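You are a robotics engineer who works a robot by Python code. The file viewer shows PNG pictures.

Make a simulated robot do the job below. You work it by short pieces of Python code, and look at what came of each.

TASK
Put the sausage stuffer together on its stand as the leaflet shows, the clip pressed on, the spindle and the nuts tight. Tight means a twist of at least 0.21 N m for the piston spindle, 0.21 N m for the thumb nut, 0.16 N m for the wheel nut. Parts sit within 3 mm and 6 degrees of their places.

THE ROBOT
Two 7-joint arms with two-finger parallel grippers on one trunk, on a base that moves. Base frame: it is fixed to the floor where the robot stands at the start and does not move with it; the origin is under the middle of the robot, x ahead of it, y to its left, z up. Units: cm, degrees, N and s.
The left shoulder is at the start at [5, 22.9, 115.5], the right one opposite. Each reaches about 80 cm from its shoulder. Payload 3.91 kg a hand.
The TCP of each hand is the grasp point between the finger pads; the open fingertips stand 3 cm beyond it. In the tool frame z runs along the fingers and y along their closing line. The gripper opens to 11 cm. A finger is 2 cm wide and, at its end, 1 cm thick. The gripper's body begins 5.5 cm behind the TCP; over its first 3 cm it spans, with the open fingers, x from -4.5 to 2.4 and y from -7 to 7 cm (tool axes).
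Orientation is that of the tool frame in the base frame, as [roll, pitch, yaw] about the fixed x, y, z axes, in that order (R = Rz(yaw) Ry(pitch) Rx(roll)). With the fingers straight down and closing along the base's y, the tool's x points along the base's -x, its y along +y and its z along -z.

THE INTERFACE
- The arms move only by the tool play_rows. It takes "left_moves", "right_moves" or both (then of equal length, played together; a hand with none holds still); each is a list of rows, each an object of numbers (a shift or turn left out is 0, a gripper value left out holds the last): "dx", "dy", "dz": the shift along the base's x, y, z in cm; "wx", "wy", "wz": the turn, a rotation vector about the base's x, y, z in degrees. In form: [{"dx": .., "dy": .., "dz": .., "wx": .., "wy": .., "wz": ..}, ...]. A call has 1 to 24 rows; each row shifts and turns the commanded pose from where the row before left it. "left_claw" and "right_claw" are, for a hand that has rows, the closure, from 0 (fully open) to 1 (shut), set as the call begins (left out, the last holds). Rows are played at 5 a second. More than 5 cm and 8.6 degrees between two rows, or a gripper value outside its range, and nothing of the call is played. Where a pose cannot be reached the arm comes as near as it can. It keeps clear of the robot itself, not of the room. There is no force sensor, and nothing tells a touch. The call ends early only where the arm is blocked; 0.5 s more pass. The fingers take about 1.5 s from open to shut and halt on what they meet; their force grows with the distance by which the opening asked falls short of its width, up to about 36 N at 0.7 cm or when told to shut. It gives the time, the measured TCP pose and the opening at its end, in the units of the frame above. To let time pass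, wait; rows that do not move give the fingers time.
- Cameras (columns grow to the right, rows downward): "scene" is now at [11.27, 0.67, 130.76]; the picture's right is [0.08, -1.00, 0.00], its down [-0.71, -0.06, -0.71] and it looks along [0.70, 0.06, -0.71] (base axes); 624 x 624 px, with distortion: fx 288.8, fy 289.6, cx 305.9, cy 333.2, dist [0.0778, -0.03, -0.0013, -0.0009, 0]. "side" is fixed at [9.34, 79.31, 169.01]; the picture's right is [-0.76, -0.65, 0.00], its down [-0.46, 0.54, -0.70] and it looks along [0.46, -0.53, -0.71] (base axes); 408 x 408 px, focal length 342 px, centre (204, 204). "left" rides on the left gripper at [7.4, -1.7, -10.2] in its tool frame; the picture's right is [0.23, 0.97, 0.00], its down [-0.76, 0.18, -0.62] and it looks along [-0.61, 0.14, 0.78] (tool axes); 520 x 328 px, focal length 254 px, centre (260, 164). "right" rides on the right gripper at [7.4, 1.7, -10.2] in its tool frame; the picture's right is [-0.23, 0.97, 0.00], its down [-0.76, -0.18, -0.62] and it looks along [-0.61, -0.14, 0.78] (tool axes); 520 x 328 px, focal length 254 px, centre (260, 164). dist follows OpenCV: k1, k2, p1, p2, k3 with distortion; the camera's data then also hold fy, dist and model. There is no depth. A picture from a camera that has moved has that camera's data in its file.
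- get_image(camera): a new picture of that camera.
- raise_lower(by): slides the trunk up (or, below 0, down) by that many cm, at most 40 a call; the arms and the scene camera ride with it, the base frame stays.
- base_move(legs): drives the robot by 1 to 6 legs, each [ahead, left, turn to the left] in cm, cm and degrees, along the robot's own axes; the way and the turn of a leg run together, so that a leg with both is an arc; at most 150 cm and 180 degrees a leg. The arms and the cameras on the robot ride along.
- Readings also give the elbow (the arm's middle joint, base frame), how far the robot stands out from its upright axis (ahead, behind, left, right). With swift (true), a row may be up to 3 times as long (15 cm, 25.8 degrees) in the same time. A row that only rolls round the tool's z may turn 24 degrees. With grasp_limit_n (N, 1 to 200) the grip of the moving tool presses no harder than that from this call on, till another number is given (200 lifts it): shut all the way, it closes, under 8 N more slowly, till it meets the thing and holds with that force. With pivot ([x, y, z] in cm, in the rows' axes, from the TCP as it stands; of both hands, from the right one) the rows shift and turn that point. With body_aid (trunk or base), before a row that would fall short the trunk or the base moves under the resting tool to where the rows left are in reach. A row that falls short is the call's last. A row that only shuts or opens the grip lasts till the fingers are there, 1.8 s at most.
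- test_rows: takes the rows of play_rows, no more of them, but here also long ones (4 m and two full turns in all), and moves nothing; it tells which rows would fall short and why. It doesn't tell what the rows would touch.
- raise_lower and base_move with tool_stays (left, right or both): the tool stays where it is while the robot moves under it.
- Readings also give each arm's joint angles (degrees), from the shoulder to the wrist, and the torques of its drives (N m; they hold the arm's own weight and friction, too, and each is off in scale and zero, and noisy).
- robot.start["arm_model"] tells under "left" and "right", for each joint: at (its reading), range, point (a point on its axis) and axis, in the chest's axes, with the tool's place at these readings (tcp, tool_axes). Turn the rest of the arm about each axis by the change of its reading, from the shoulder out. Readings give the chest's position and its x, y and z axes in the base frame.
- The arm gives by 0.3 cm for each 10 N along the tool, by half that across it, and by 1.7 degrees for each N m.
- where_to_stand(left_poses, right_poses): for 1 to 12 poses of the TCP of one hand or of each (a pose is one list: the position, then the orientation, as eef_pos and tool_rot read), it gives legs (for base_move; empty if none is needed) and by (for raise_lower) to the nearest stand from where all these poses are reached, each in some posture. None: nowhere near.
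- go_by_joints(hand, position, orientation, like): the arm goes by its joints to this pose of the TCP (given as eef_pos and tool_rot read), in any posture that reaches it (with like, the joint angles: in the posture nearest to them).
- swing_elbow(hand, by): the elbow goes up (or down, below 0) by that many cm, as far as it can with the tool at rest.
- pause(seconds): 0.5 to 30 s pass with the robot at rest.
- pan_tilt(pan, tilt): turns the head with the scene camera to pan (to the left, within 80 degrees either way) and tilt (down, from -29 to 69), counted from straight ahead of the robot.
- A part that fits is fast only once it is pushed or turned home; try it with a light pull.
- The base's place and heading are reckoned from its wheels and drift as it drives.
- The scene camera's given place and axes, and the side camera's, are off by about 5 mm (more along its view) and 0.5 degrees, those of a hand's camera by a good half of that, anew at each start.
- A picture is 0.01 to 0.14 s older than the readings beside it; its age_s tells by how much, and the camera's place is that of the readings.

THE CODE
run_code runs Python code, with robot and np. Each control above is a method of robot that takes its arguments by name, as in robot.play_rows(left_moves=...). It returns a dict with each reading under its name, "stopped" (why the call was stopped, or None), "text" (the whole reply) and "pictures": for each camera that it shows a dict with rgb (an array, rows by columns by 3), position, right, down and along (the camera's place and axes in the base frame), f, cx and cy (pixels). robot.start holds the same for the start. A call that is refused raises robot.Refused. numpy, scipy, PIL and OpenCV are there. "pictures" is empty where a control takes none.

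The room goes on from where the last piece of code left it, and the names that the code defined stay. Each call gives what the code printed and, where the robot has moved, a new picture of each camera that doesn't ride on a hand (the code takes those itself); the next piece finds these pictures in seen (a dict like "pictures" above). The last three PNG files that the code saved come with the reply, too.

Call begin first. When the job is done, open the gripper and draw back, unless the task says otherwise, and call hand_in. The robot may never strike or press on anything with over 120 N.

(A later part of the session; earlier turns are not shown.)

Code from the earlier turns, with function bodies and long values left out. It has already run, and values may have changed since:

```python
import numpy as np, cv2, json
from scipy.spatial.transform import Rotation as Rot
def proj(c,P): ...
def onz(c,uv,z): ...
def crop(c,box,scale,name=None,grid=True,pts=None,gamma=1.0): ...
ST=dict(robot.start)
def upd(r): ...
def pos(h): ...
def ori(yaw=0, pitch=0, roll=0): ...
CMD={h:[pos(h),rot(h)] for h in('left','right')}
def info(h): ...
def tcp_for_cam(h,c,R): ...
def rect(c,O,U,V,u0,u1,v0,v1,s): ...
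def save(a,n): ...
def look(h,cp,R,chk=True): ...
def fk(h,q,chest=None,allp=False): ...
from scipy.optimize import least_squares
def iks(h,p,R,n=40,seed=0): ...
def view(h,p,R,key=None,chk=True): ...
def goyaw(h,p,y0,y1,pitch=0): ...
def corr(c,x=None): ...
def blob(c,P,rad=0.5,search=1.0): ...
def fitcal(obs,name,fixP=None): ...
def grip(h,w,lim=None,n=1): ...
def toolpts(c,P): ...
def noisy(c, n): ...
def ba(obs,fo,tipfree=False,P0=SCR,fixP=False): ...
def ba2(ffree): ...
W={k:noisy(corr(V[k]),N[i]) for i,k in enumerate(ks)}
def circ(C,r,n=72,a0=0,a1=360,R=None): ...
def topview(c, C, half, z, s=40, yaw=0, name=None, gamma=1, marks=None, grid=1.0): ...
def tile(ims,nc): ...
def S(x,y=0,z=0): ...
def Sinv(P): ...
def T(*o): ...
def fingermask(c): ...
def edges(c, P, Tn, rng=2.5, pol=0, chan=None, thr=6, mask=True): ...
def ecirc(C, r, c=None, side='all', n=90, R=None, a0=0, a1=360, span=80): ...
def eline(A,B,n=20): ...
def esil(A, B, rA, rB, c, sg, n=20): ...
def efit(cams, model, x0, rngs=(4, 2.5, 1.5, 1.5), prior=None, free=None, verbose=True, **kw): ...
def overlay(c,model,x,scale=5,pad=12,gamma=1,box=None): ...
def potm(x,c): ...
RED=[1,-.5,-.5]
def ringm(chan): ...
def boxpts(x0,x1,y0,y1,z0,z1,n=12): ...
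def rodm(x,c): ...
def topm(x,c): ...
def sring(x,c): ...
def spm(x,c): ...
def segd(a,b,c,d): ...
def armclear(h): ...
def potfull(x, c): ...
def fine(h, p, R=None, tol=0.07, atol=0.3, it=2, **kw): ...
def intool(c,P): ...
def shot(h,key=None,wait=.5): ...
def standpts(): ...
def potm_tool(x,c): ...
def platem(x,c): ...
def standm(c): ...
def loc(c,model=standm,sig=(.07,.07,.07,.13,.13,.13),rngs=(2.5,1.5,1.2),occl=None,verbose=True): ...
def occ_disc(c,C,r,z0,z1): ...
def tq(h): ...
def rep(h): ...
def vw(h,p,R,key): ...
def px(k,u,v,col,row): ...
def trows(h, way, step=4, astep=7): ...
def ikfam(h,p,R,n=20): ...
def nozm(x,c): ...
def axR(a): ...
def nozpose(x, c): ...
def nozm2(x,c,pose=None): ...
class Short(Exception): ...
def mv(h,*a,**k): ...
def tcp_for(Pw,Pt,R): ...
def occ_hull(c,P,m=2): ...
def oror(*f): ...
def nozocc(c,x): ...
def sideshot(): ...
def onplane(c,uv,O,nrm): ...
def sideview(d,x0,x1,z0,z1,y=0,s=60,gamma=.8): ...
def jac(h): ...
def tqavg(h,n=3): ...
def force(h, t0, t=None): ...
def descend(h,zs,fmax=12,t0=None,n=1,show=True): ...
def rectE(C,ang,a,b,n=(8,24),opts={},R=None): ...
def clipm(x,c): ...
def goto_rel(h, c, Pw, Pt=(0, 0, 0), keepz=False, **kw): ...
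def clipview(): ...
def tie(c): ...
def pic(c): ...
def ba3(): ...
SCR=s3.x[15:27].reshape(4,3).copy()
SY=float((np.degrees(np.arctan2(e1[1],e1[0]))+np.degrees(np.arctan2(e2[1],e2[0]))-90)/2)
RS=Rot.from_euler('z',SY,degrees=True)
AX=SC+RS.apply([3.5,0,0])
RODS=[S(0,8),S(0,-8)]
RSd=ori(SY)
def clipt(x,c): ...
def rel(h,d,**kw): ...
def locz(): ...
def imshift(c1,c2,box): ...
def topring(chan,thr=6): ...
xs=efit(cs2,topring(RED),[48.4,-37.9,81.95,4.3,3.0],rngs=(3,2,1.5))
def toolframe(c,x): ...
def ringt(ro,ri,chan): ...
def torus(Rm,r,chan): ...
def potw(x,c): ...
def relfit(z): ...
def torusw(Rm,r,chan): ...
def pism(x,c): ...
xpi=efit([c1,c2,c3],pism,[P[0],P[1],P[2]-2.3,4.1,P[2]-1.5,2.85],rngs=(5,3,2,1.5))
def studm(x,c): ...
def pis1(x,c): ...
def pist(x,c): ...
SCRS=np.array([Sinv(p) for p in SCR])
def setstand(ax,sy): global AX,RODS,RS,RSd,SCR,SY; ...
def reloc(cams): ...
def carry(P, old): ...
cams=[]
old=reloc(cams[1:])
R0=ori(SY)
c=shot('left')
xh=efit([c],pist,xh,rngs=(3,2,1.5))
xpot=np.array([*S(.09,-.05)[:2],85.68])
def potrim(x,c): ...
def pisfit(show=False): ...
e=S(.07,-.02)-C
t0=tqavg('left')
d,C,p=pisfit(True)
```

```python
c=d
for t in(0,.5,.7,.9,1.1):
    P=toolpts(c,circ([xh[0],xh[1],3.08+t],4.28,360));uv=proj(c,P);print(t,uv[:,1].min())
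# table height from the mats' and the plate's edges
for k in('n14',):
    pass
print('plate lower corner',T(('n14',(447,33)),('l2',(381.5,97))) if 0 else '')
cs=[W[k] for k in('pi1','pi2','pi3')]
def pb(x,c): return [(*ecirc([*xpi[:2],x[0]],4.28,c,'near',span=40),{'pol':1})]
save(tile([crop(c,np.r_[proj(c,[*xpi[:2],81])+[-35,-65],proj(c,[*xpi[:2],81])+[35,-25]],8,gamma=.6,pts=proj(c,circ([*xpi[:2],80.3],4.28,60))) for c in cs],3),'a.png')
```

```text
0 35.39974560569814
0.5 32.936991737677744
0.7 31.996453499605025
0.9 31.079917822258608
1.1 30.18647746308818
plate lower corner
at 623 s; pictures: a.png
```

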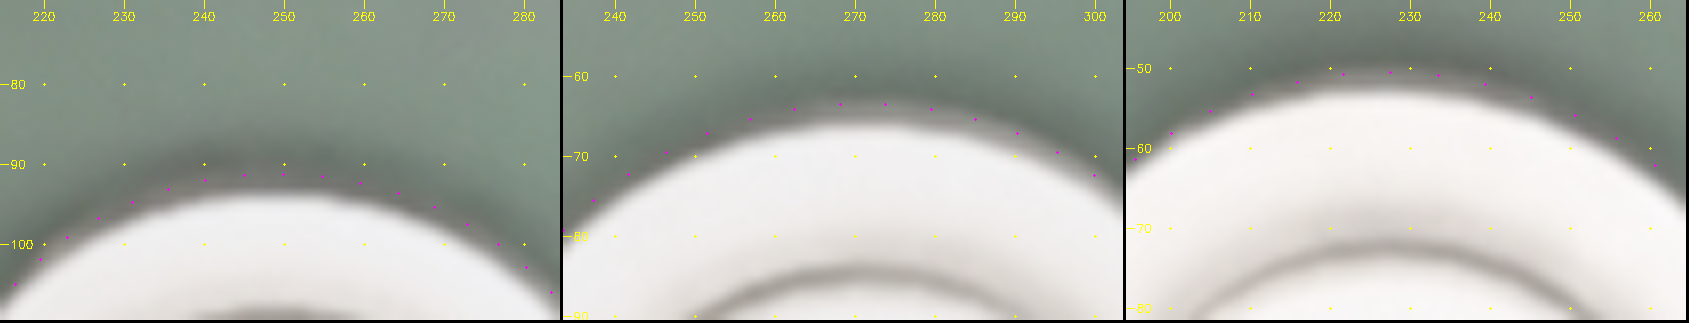

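```python
rel('left',[0,0,.4]);rel('left',[.02,-.15,0]);d,C,p=pisfit();t0=tqavg('left')
print(descend('left',[-.1]*9,t0=t0,fmax=7))
d,C,p=pisfit(True)
for dx,dy in((.08,0),(-.16,0),(.08,.08),(0,-.16),(0,.08)):
    rel('left',[dx,dy,0]);print(Sinv(pos('left')),force('left',t0))
d,C,p=pisfit(True)
```

```text
piston [ 0.08  0.01 85.65] pot [ 0.12 -0.06 85.68] tilt [-0.28 -0.85] n [-0.05 -0.04  0.06  0.02  0.08  0.01]
cmd [-0.05  0.17 88.48] meas [-0.03 -0.1  88.53] F [-0.4  0.5  1.3]
cmd [-0.05  0.17 88.38] meas [-0.02 -0.16 88.38] F [ 0.5 -0.2  1.7]
cmd [-0.05  0.17 88.28] meas [-0.02 -0.16 88.38] F [-0.9  0.6  4.1]
cmd [-0.05  0.17 88.18] meas [-0.02 -0.16 88.38] F [-1.   1.   6.7]
cmd [-0.05  0.17 88.08] meas [-0.02 -0.16 88.38] F [-1.3  1.6  9.3]
True
piston [ 0.11 -0.11 85.42] pot [ 0.12 -0.06 85.68] tilt [-0.28 -0.98] n [ 0.04  0.01  0.06 -0.    0.11  0.03]
[-0.02 -0.16 88.38] [-2.2   0.9   7.74]
[-0.01 -0.16 88.38] [0.65 0.91 6.33]
[-0.01 -0.16 88.38] [-0.39 -0.94  5.16]
[-0.01 -0.16 88.38] [-0.93  0.68  6.3 ]
[-0.01 -0.16 88.38] [-0.46  0.79  6.19]
piston [ 0.12 -0.11 85.42] pot [ 0.11 -0.06 85.68] tilt [-0.31 -0.98] n [ 0.04  0.02  0.06 -0.02  0.11  0.02]
at 630 s; pictures: scene, side, a.png
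```

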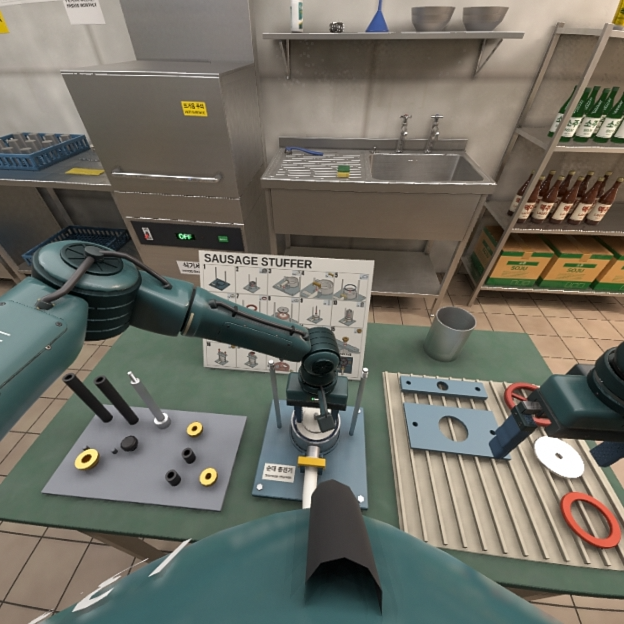

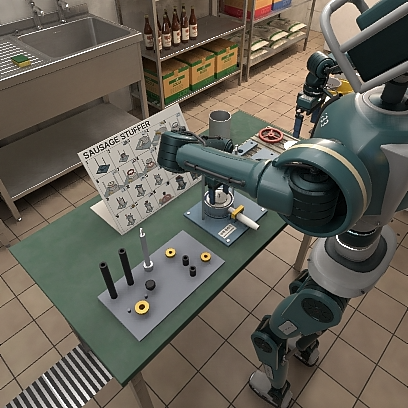

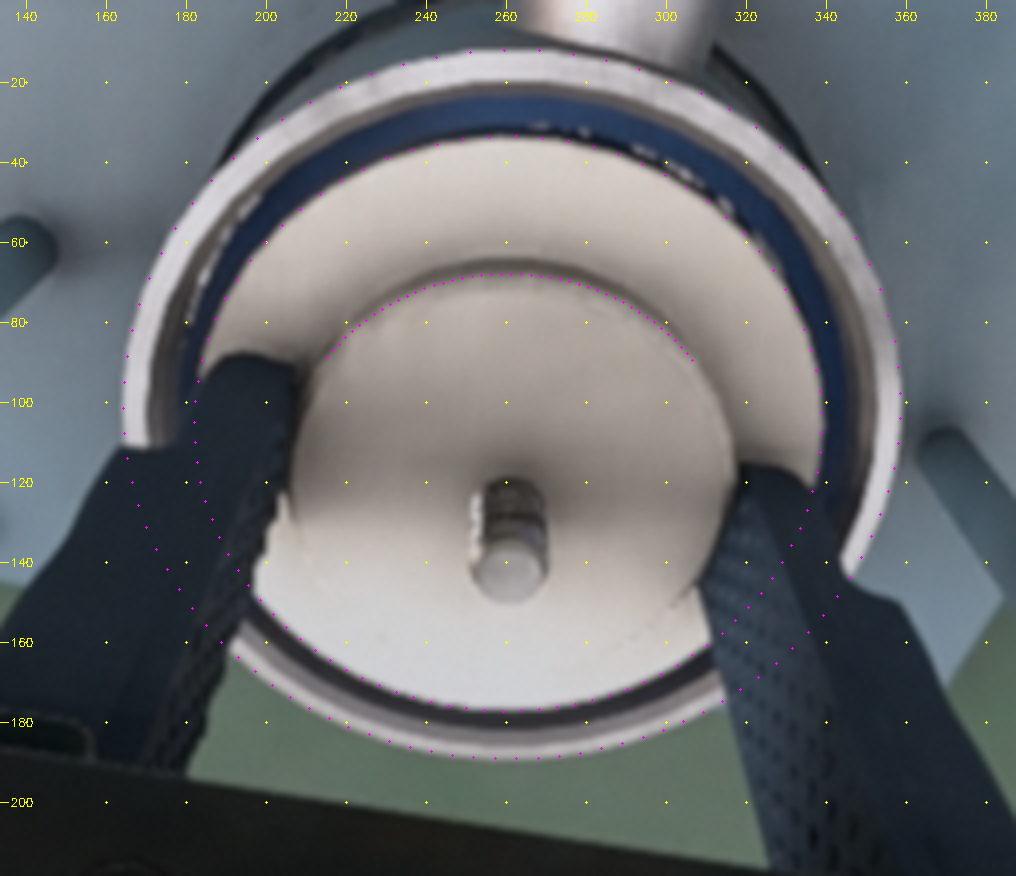

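```python
rel('left',[0,0,.3]);rel('left',[-.03,.06,0]);rel('left',[0,0,-.1]);grip('left',6.9,lim=200);rel('left',[0,0,5],step=1)
mv('left',S(-10,1,96),R0,step=2);mv('left',[48,36,108],ori())
def inspect(keys='i',ps=(([-8,-1,94],0),([-8,-6,96],35),([-8,5,96],-40))):
    out=[]
    for i,(p,y) in enumerate(ps):
        mv('right',S(*p),ori(SY+y),step=3);c=shot('right');out.append(loc(c,occl=occ_disc(c,AX,5.3,81.5,OCCZ),verbose=False));W[f'{keys}{i}']=out[-1]
    return out
OCCZ=87
mv('right',S(-12,-8,100),R0)
cs=inspect('pa');mv('right',S(-12,-8,100),R0)
xpot=efit(cs,lambda x,c:[(*ecirc(x[:3],x[3]),{'pol':-1})],[*xpot,5.2],rngs=(2,1.5));print(Sinv(xpot[:3]))
def pisw(x,c):
    Rr=Rot.from_euler('xy',x[3:5],degrees=True);up=Rr.apply([0,0,1])
    return [(*ecirc(x[:3],x[5],R=Rr),{'pol':-1}),(*ecirc(x[:3]+x[6]*up,x[7],c,'near',span=60,R=Rr),{'pol':-1})]
x=efit(cs,pisw,[*xpot[:2],85.35,0,0,4.27,.65,2.95],rngs=(2,1.5));print(Sinv(x[:3]));xpis=x
save(tile([overlay(c,pisw,x,5,pad=18) for c in cs],3),'a.png');xpot=xpot[:3]
```

```text
fit [61.38, 10.8, 85.636, 5.224] n 233 med 0.11
[ 0.11 -0.05 85.64]
fit [61.362, 10.858, 85.439, 0.018, -0.338, 4.315, 0.586, 2.951] n 405 med 0.11
[ 0.09  0.   85.44]
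at 647 s; pictures: scene, side, a.png
```

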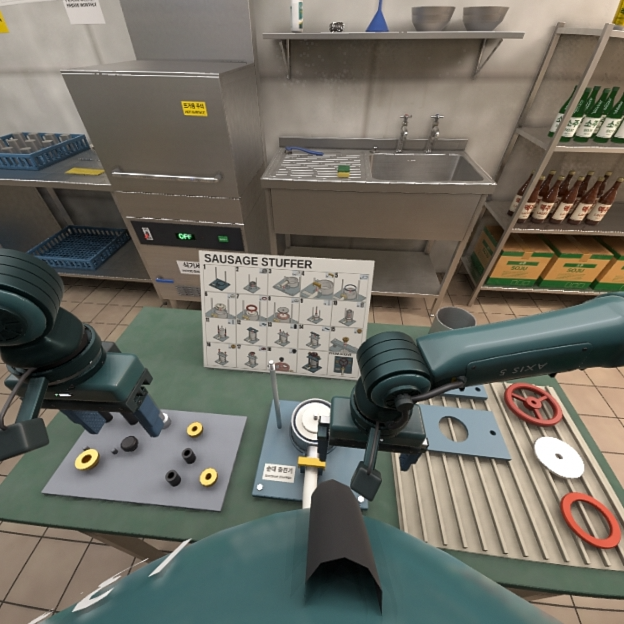

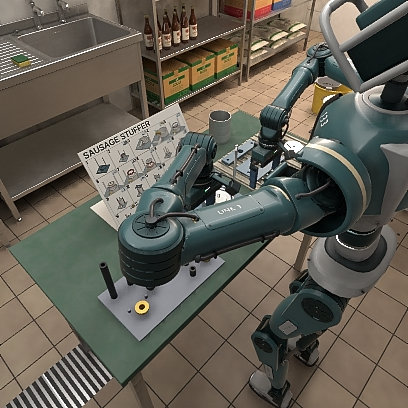

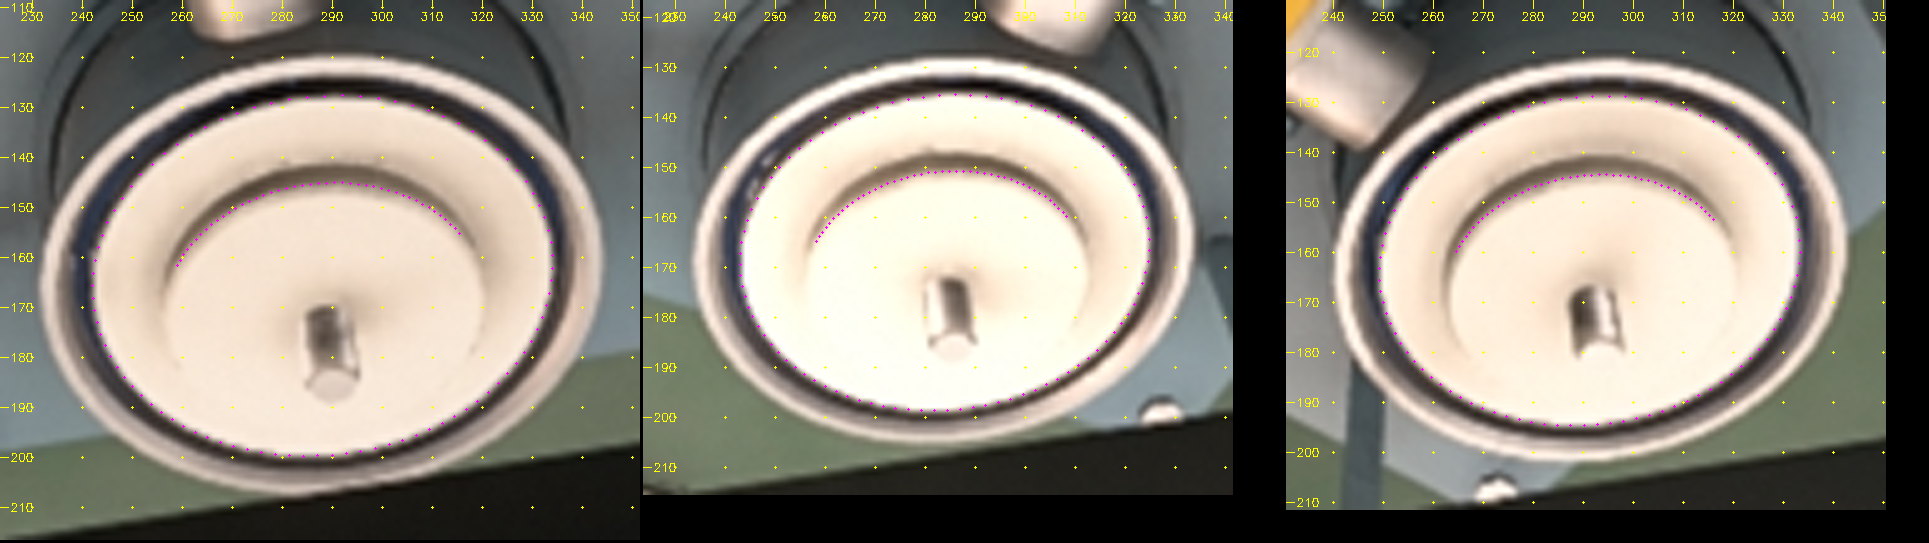

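```python
def tablem(x,c):
    return [eline([x[0]+x[2]*(y0-20),y0,x[1]],[x[0]+x[2]*(y1-20),y1,x[1]],60)+({'chan':[-1,1,0]},) for y0,y1 in((-10,66),)]
cs=[W[k] for k in('n1','n2','n3','n4','n5','n6','n7','s4','sy3','sy4','sy5','sy6','ly3','ly4','ly5','ly6')]
print(onz(W['n4'],[(345,0),(300,110)],80.1),onz(W['n6'],[(250,160),(400,85)],80.1))
xtab=efit(cs,tablem,[41.2,80.1,.035],rngs=(6,4,2,1.5))
mv('right',[48,-25,98],ori());mv('right',[46,-37,93],ori(0));shot('right','q1');info('right');print(ST['right_elbow'])
mv('right',[54,-37,93],ori(0));shot('right','q2')
mv('right',[56,-33,93],ori(-80));shot('right','q3')
mv('right',[50,-33,93],ori(-80));shot('right','q4')
cs=[W[k] for k in('q1','q2','q3','q4')]
xs=efit(cs,topring(RED),xs,rngs=(4,2,1.5))
def discm(x,c): return [(*ecirc(x[:3],x[3]),{'pol':-1}),(*ecirc(x[:3],x[4],n=24),{'pol':1})]
P=T(('p5',(193,70)),('p9',(302,129)))[0];print(P)
xd=efit(cs,discm,[*P,4.25,.55],rngs=(5,3,2,1.5))
save(tile([overlay(c,topring(RED),xs,4) for c in (cs[0],cs[3])]+[overlay(c,discm,xd,4) for c in cs[1:3]],4),'a.png')
```

```text
[[42.36 29.43 80.1 ]
 [42.85 40.85 80.1 ]] [[40.45 53.63 80.1 ]
 [40.28 29.31 80.1 ]]
fit [40.203, 79.919, 0.041] n 353 med 0.15
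right [ 46.07 -37.07  92.94] [-180.    0. -180.] w 10.97 q [85.7, 98.6, -114.7, 115.0, -102.6, 63.7, -161.3] tq [5.38, 0.62, 3.58, 1.24, 0.04, 0.06, 0.11]
[19.95, -43.9, 125.72]
fit [48.376, -37.978, 81.85, 4.283, 3.049] n 299 med 0.23
[ 59.24 -38.32  81.82]
fit [59.4, -38.409, 81.771, 4.142, 0.583] n 377 med 0.22
at 657 s; pictures: scene, side, a.png
```

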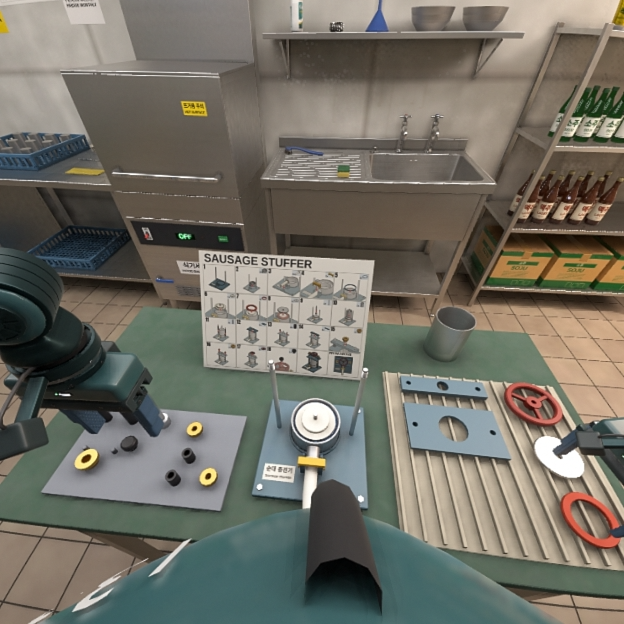

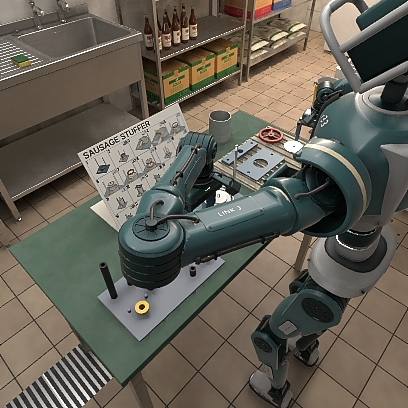

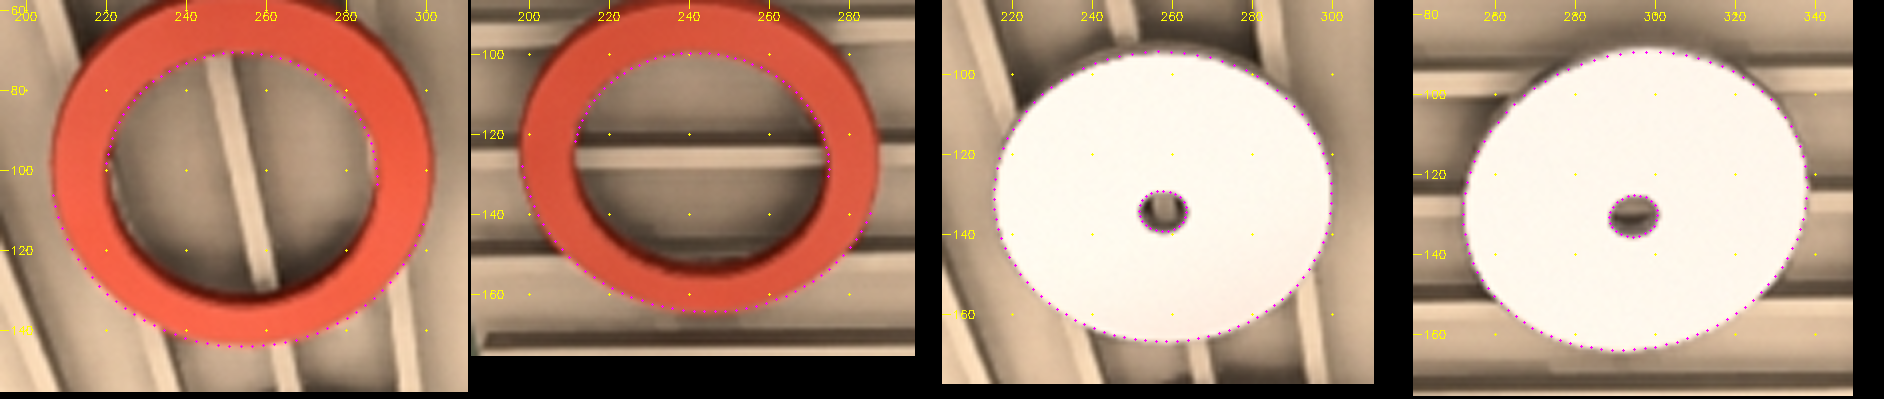

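```python
mv('right',[49,-36,92],ori(-30));grip('right',9.6);mv('right',[xs[0],xs[1],86.5],R0,step=2);info('right')
def seal1(x,c): return topring(RED)([*x[:3],4.29,3.05],c)
def pick_round(h,model,x0,zt,lim,hover=.6,lift=3):
    c=shot(h);x=efit([c],model,x0[:3],rngs=(5,3,2,1.5),verbose=False);print(intool(c,x))
    goto_rel(h,c,x,(0,0,max(zt,3)+hover),step=1);c=shot(h);x=efit([c],model,x,rngs=(3,2,1.5),verbose=False);print(intool(c,x));t0=tqavg(h,2)
    goto_rel(h,c,x,(0,0,zt),step=.4);F=force(h,t0);c=shot(h);x=efit([c],model,x,rngs=(3,2,1.5),verbose=False);print(intool(c,x),F)
    if F[2]>5: raise Short('touch')
    e=intool(c,x)-[0,0,zt]
    if np.abs(e).max()>.07: goto_rel(h,c,x,(0,0,zt))
    print('w',grip(h,0,lim=lim,n=3));rel(h,[0,0,lift],step=1)
    return shot(h)
c=pick_round('right',seal1,xs,2.58,15)
sm=ringt(4.29,3.05,RED);xh=efit([c],sm,[0,0,2.6,0,0],rngs=(4,2,1.5));save(overlay(c,sm,xh,4,pad=40),'a.png')
```

```text
right [ 48.46 -38.13  86.42] [-180.    -0.3  177.9] w 9.57 q [71.4, 87.3, -111.3, 102.6, -101.3, 51.8, -159.0] tq [6.94, 4.9, 3.03, 1.11, -0.05, 0.02, 0.08]
[0.06 0.07 4.65]
[ 0.09 -0.03  3.59]
[0.09 0.05 2.56] [-0.5   0.44  2.36]
w 8.56
fit [-0.061, -0.013, 2.612, -0.076, -1.045] n 83 med 0.15
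at 669 s; pictures: scene, side, a.png
```

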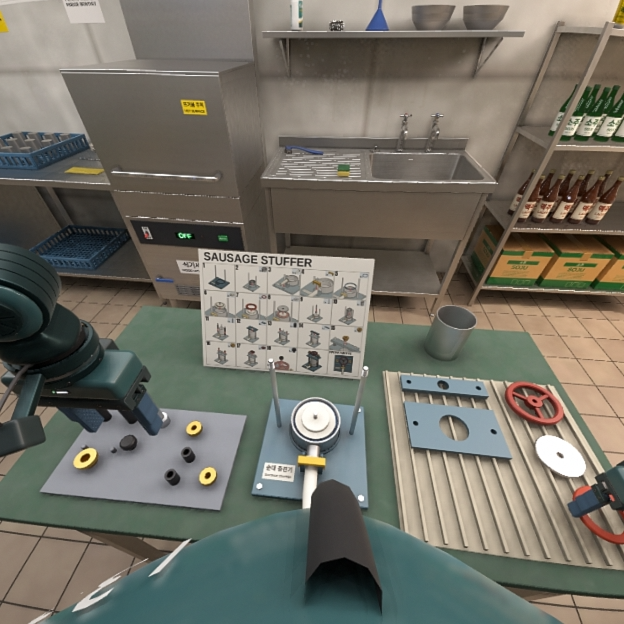

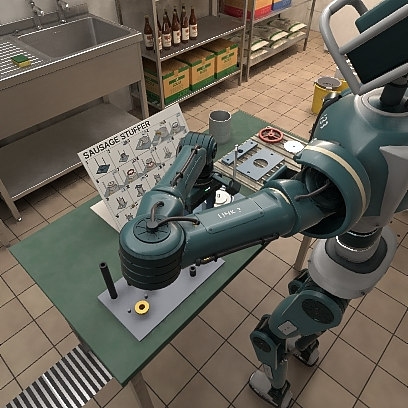

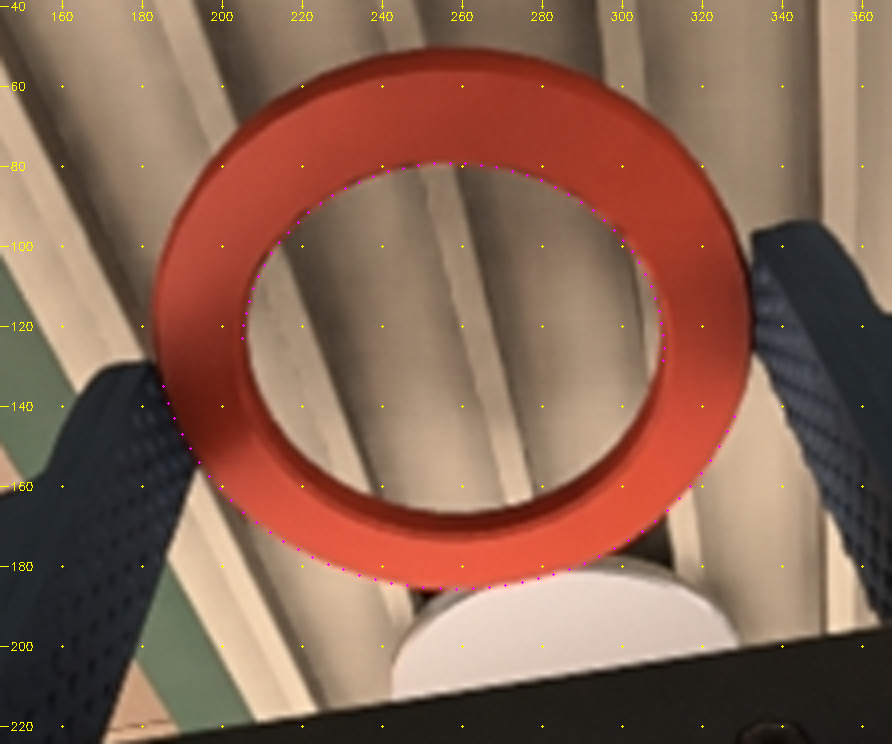

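```python
def elbow_up(h,z=126.5):
    if ST[h+'_elbow'][2]<z-1: upd(robot.swing_elbow(hand=h,by=float(z-ST[h+'_elbow'][2])))
def to_stand(h,z=94.5,R=None,zs=96):
    R=R0 if R is None else R;sg=-1 if h=='right' else 1
    mv(h,S(-12,sg*22,max(zs,CMD[h][0][2])),R,step=2.5);mv(h,S(-11,sg*3,zs),R,step=2.5);mv(h,S(-8,0,z),R,step=2);mv(h,S(0,0,z),R,step=1.2);elbow_up(h);print(armclear(h),ST[h+'_elbow'])
def from_stand(h,z=95):
    sg=-1 if h=='right' else 1
    p=CMD[h][0].copy();p[2]=max(z,p[2]);mv(h,p,step=1.2);mv(h,S(-11,0,p[2]),step=1.5);mv(h,S(-12,sg*20,max(p[2],99)),step=3)
rel('right',[0,0,8],step=2);to_stand('right')
def align(h,inhand,xh,target,xt,tfree=(0,1),rock=(4.4,3.7,2.4),show=False,usefit=True):
    c=shot(h);h_=efit([c],inhand,xh,rngs=(2,1.5),verbose=False)
    d=loc(c,occl=oror(occ_disc(c,AX,5.3,81.5,OCCZ),occ_disc(c,c['tcp'],rock[0],c['tcp'][2]-rock[1],c['tcp'][2]-rock[2])),verbose=False)
    p=efit([d],target,xt,rngs=(2,1.5),free=list(tfree),verbose=False) if usefit else np.array(xt);C=toolpts(d,h_[:3])
    print('part',Sinv(C),'tilt',h_[3:5],'target',Sinv(p[:3]),'n',d['n'])
    if show: save(overlay(d,lambda x,c:target(p,c)+inhand(h_,c),None,4,pad=30),'a.png')
    return d,C,p
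d,C,p=align('right',sm,xh,potrim,xpot);off=xpis[:3]-xpot
e=p+off-C;rel('right',[e[0],e[1],-4],step=1)
d,C,p=align('right',sm,xh,potrim,xpot);e=p+off-C;rel('right',[e[0],e[1],-.9],step=.5)
d,C,p=align('right',sm,xh,potrim,xpot,show=True);print(armclear('right'))
```

```text
[np.float64(12.4), np.float64(11.6)] [54.54, -15.22, 126.66]
part [ 0.41 -0.08 91.85] tilt [-0.02 -1.65] target [ 0.12 -0.04 85.64] n [ 0.12 -0.04  0.03  0.02  0.23 -0.07]
part [ 0.06 -0.12 87.93] tilt [ 0.01 -1.57] target [ 0.12 -0.04 85.64] n [ 0.05  0.01  0.08 -0.01  0.18 -0.06]
part [ 0.07  0.06 87.06] tilt [-0.03 -2.1 ] target [ 0.14 -0.04 85.64] n [ 0.16  0.03  0.12  0.08  0.19 -0.1 ]
[np.float64(9.1), np.float64(7.8)]
at 682 s; pictures: scene, side, a.png
```

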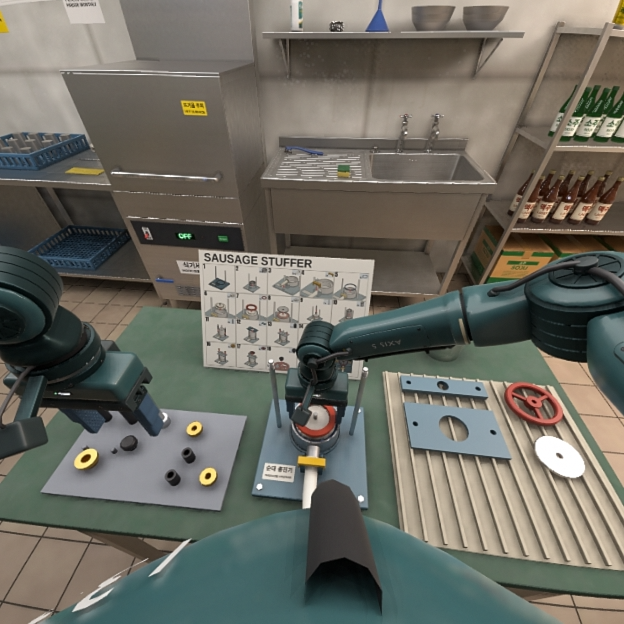

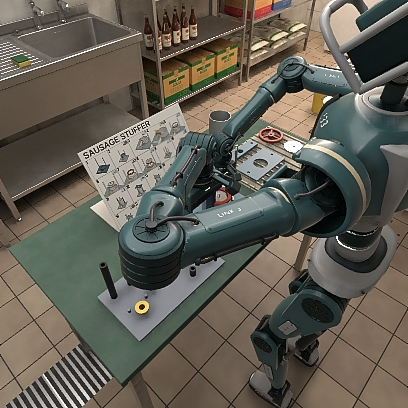

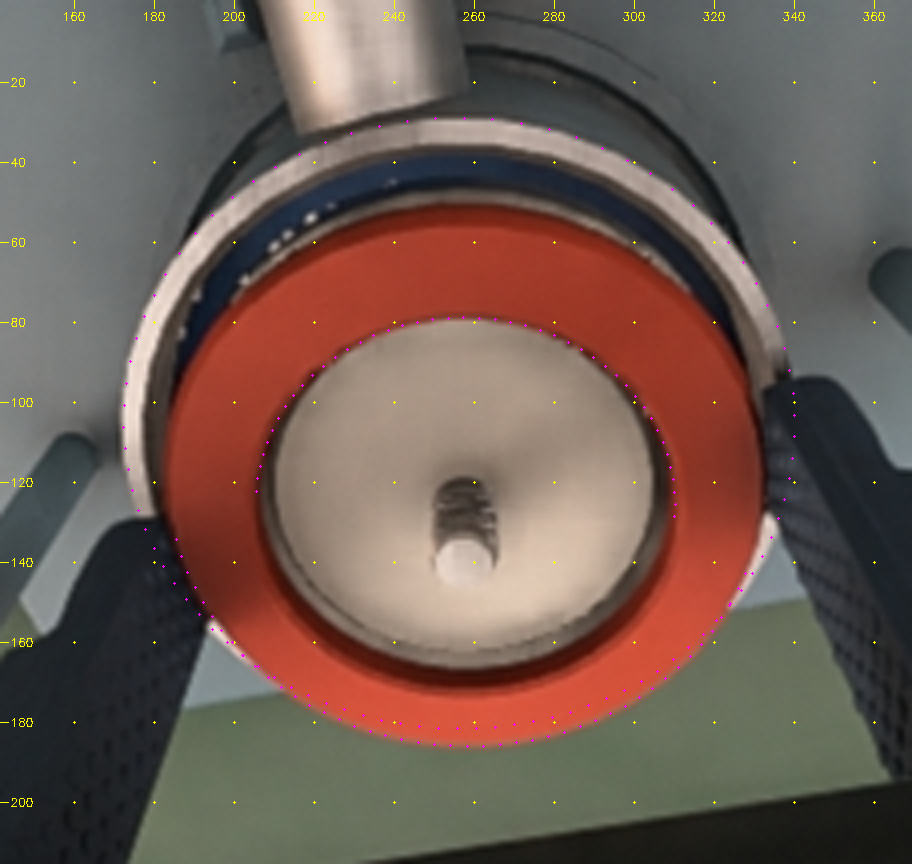

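```python
e=p+off-C;rel('right',[e[0],e[1],-.25]);t0=tqavg('right',2)
print(descend('right',[-.12]*10,t0=t0,fmax=4))
d,C,p=align('right',sm,xh,potrim,xpot,show=True)
```

```text
cmd [-0.21  0.19 89.23] meas [ 0.01 -0.02 89.21] F [-0.7 -0.8  1.8]
cmd [-0.21  0.19 89.11] meas [-0.01  0.11 89.05] F [-0.4 -0.6  0.9]
cmd [-0.21  0.19 88.99] meas [-0.01  0.11 89.05] F [ 0.1 -0.1  0.5]
cmd [-0.21  0.19 88.87] meas [ 0.15  0.05 88.94] F [-0.6 -0.8  2.1]
cmd [-0.21  0.19 88.75] meas [-0.01  0.08 88.72] F [-0.7 -0.7  2.1]
cmd [-0.21  0.19 88.63] meas [ 0.05 -0.04 88.59] F [-0.5 -0.8  1.7]
cmd [-0.21  0.19 88.51] meas [ 0.03 -0.04 88.55] F [2.  1.2 2. ]
cmd [-0.21  0.19 88.39] meas [-0.06 -0.   88.7 ] F [ 0.4 -1.4  7.2]
True
part [ 0.11  0.05 86.18] tilt [-0.2  -0.67] target [ 0.14 -0.04 85.64] n [ 0.13  0.02  0.07 -0.06  0.11 -0.03]
at 688 s; pictures: scene, side, a.png
```

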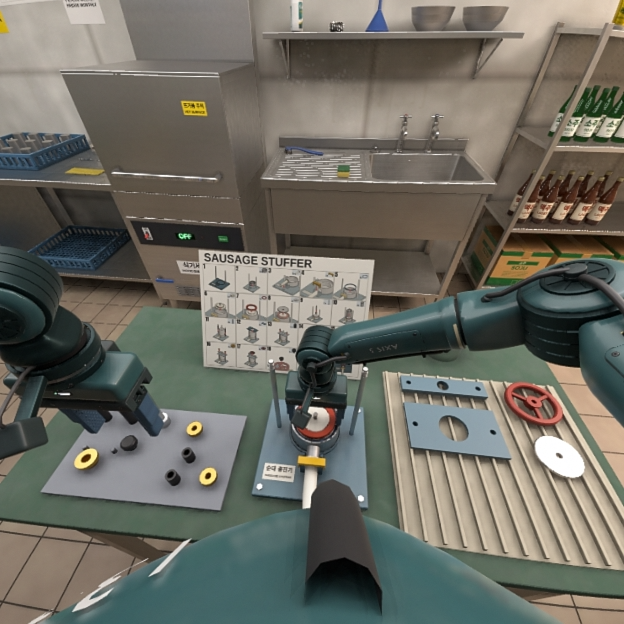

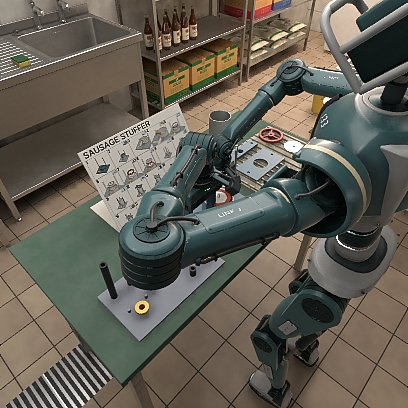

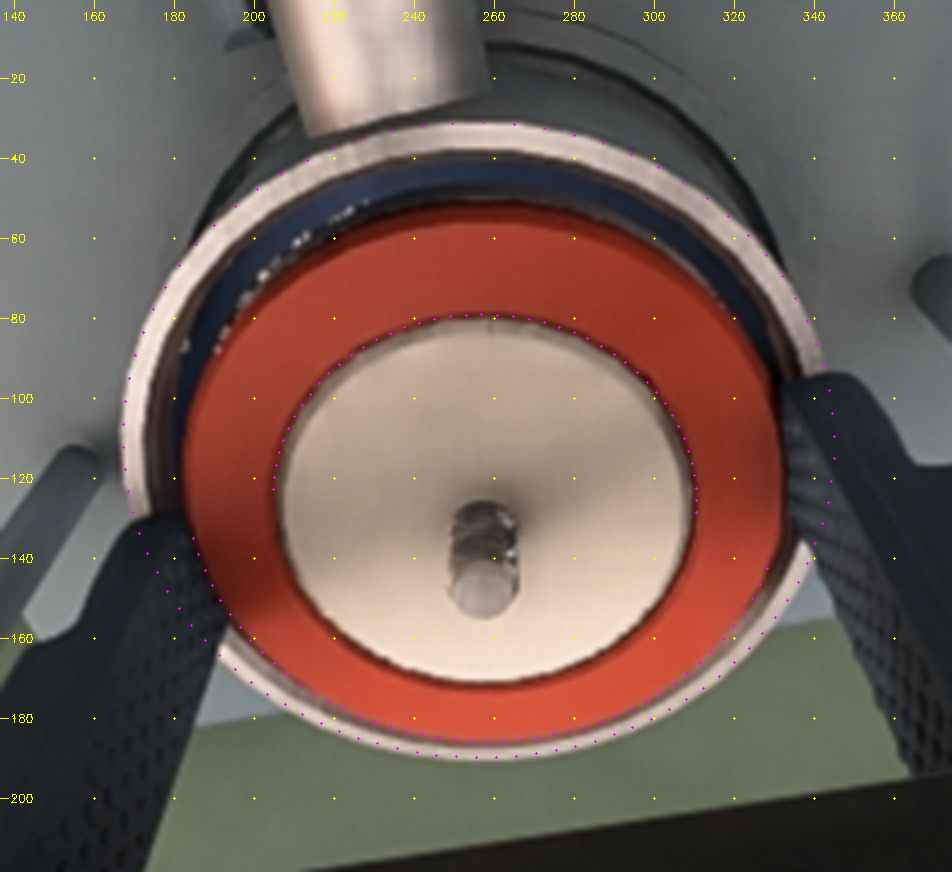

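```python
rel('right',[0,0,.2]);grip('right',9.6,lim=200);rel('right',[0,0,3],step=1);c=shot('right');W['sealdone']=c
x=efit([c],seal1,[*xpis[:2],86.05],rngs=(3,2,1.5));p=efit([c],potrim,xpot,rngs=(3,2,1.5));print(x-p)
a=crop(c,(160,0,360,190),4)
from_stand('right');mv('right',[56,-34,95],R0);grip('right',9.2);mv('right',[xd[0],xd[1],86.5],R0,step=2);info('right')
def disc1(x,c): return discm([*x[:3],4.13,.58],c)
c=pick_round('right',disc1,xd,2.45,15)
def disct(x,c):
    C,Rr=toolframe(c,x);return [(*ecirc(C,4.13,R=Rr),{'pol':-1}),(*ecirc(C,.58,n=24,R=Rr),{'pol':1})]
xh=efit([c],disct,[0,0,2.45,0,0],rngs=(4,2,1.5));save(tile([a,overlay(c,disct,xh,4,pad=30)],2),'a.png')
```

```text
fit [61.284, 11.069, 86.143] n 90 med 0.08
fit [61.306, 10.995, 85.645] n 90 med 0.07
[-0.02  0.07  0.5 ]
right [ 59.76 -38.54  86.42] [179.8  -0.1 177.8] w 9.18 q [81.7, 68.1, -119.9, 79.7, -85.7, 52.6, -167.4] tq [14.09, 2.49, 3.48, -0.33, -0.04, 0.03, 0.11]
[0.36 0.13 4.76]
[-0.06  0.07  3.64]
[-0.13  0.01  2.45] [-0.69  0.04  1.19]
w 8.37
fit [-0.041, -0.01, 2.449, 0.145, -0.312] n 97 med 0.2
at 706 s; pictures: scene, side, a.png
```

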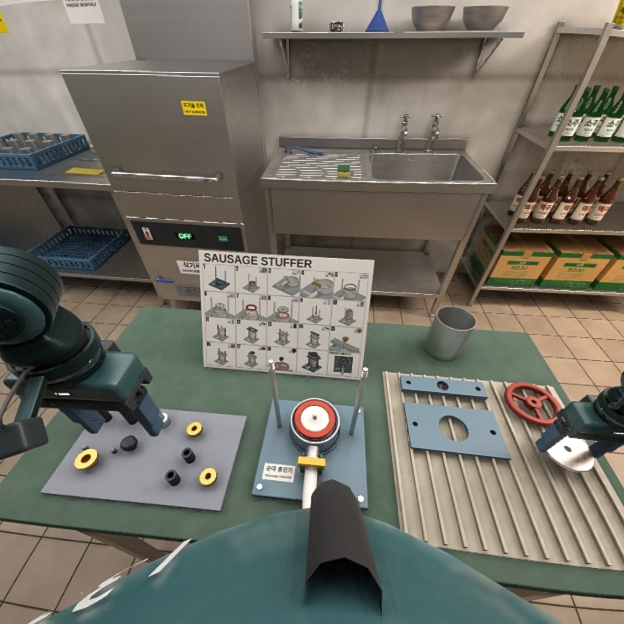

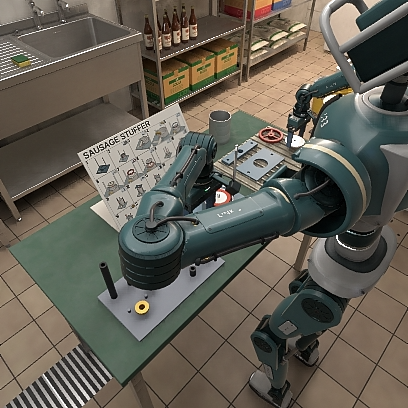

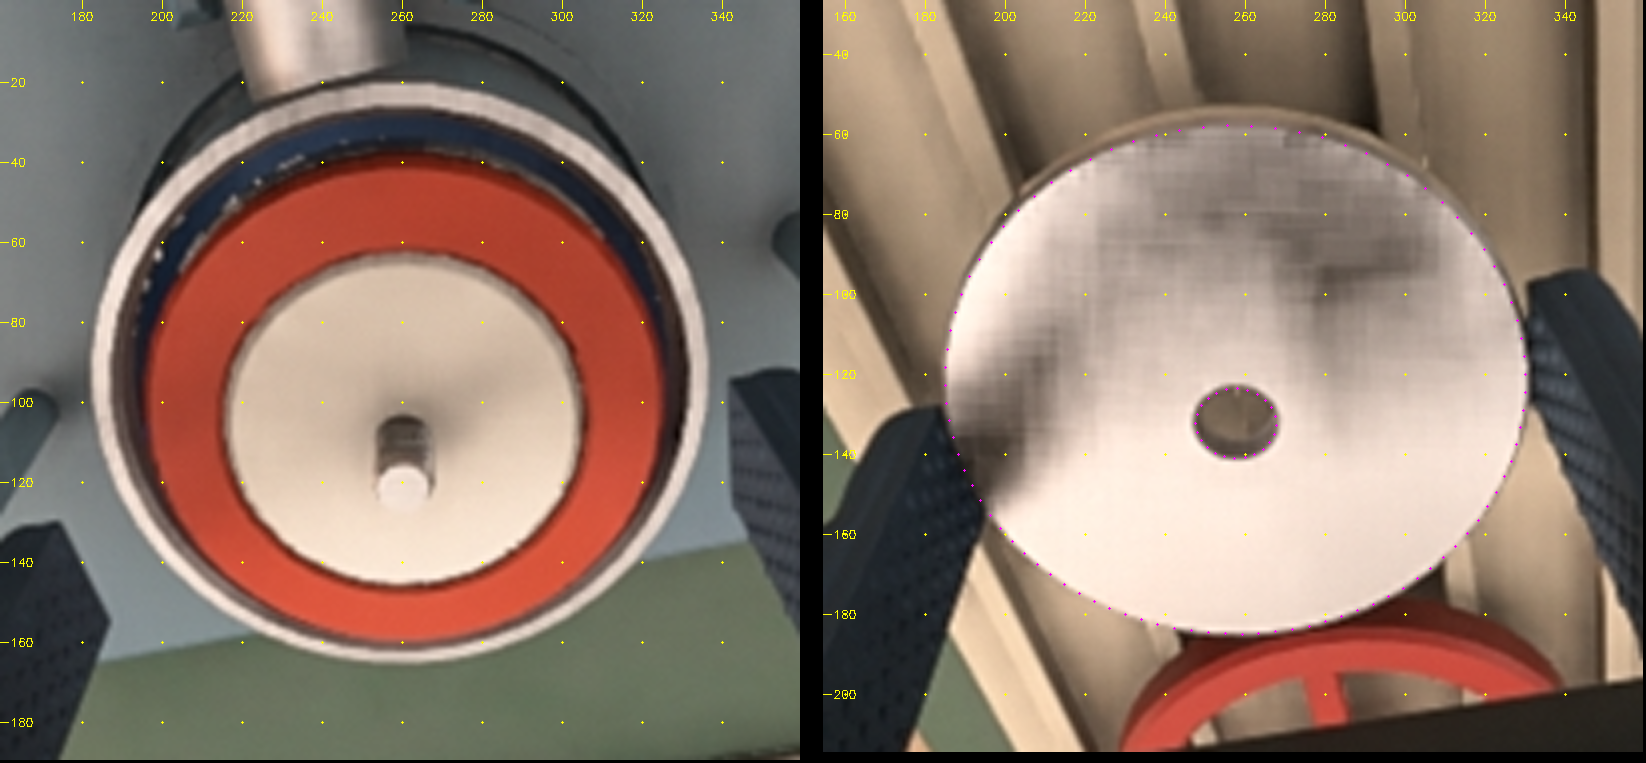

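```python
rel('right',[0,0,6],step=2);to_stand('right')
d,C,p=align('right',disct,xh,potrim,xpot);e=p+off-C;rel('right',[e[0],e[1],-2.6],step=1)
d,C,p=align('right',disct,xh,potrim,xpot);e=p+off-C;rel('right',[e[0],e[1],-.5],step=.5)
d,C,p=align('right',disct,xh,potrim,xpot,show=True);print(armclear('right'))
```

```text
[np.float64(12.3), np.float64(11.8)] [54.23, -15.31, 127.01]
part [ 0.23 -0.19 92.14] tilt [ 0.24 -0.12] target [ 0.11  0.08 85.64] n [ 0.07 -0.01  0.05 -0.06  0.22 -0.  ]
part [ 0.12  0.27 89.53] tilt [0.25 0.05] target [ 0.12  0.08 85.64] n [ 0.1  -0.05  0.08  0.04  0.18 -0.09]
part [ 0.15  0.12 89.07] tilt [0.21 0.03] target [ 0.12  0.08 85.64] n [ 0.15 -0.03  0.14 -0.02  0.12 -0.06]
[np.float64(9.9), np.float64(9.4)]
at 719 s; pictures: scene, side, a.png
```

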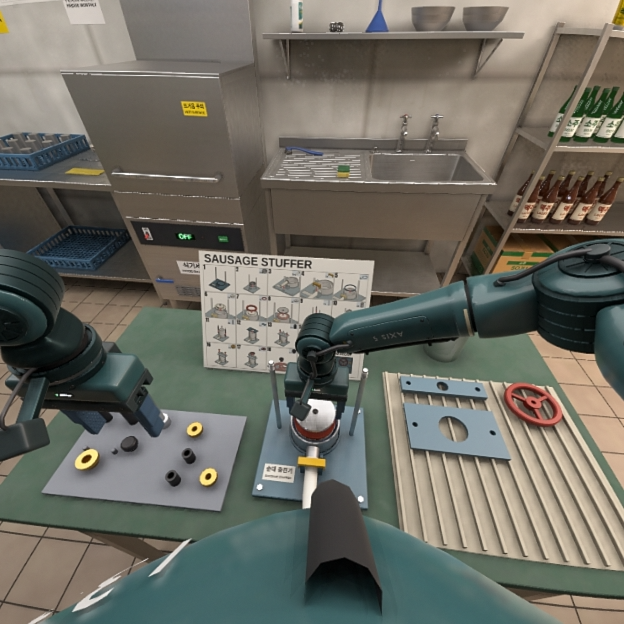

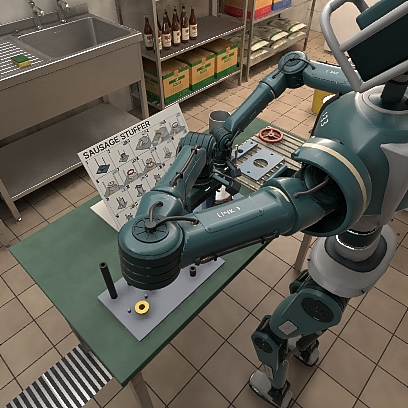

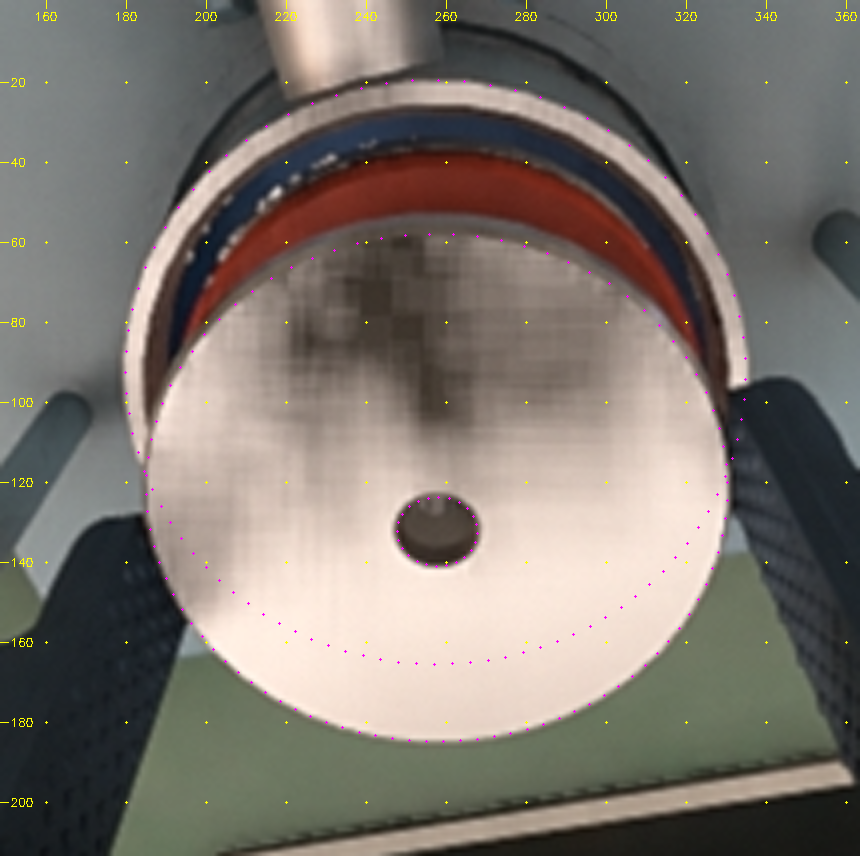

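```python
xpot=p.copy();e=p+off-C;rel('right',[e[0],e[1],-.3]);t0=tqavg('right',2)
print(descend('right',[-.15]*5+[-.25]*5+[-.12]*5,t0=t0,fmax=4))
d,C,p=align('right',disct,xh,potrim,xpot,show=True)
```

```text
cmd [-0.21  0.23 90.95] meas [-0.05  0.19 90.96] F [-0.5 -0.5  1.1]
cmd [-0.21  0.23 90.8 ] meas [ 0.02  0.23 90.83] F [-0.1 -0.7  1.8]
cmd [-0.21  0.23 90.65] meas [ 0.03  0.17 90.49] F [-0.5 -0.6  1.3]
cmd [-0.21  0.23 90.5 ] meas [-0.05  0.06 90.31] F [-0.6 -0.7  1.7]
cmd [-0.21  0.23 90.35] meas [-0.01  0.14 90.3 ] F [-0.4 -0.6  1.8]
cmd [-0.21  0.23 90.1 ] meas [-0.03  0.1  89.97] F [-0.3 -0.6  1.4]
cmd [-0.21  0.23 89.85] meas [ 0.04  0.13 89.85] F [-0.7 -0.8  1.4]
cmd [-0.21  0.23 89.6 ] meas [ 0.07  0.05 89.58] F [-0.2 -0.5  0.6]
cmd [-0.21  0.23 89.35] meas [-0.1   0.02 89.39] F [-0.5 -0.6  1.8]
cmd [-0.21  0.23 89.1 ] meas [ 0.    0.1  89.03] F [-0.4 -2.3  6.2]
True
part [ 0.12  0.13 86.86] tilt [ 0.4  -0.33] target [ 0.13  0.08 85.64] n [ 0.06  0.05  0.1  -0.06  0.15  0.02]
at 727 s; pictures: scene, side, a.png
```

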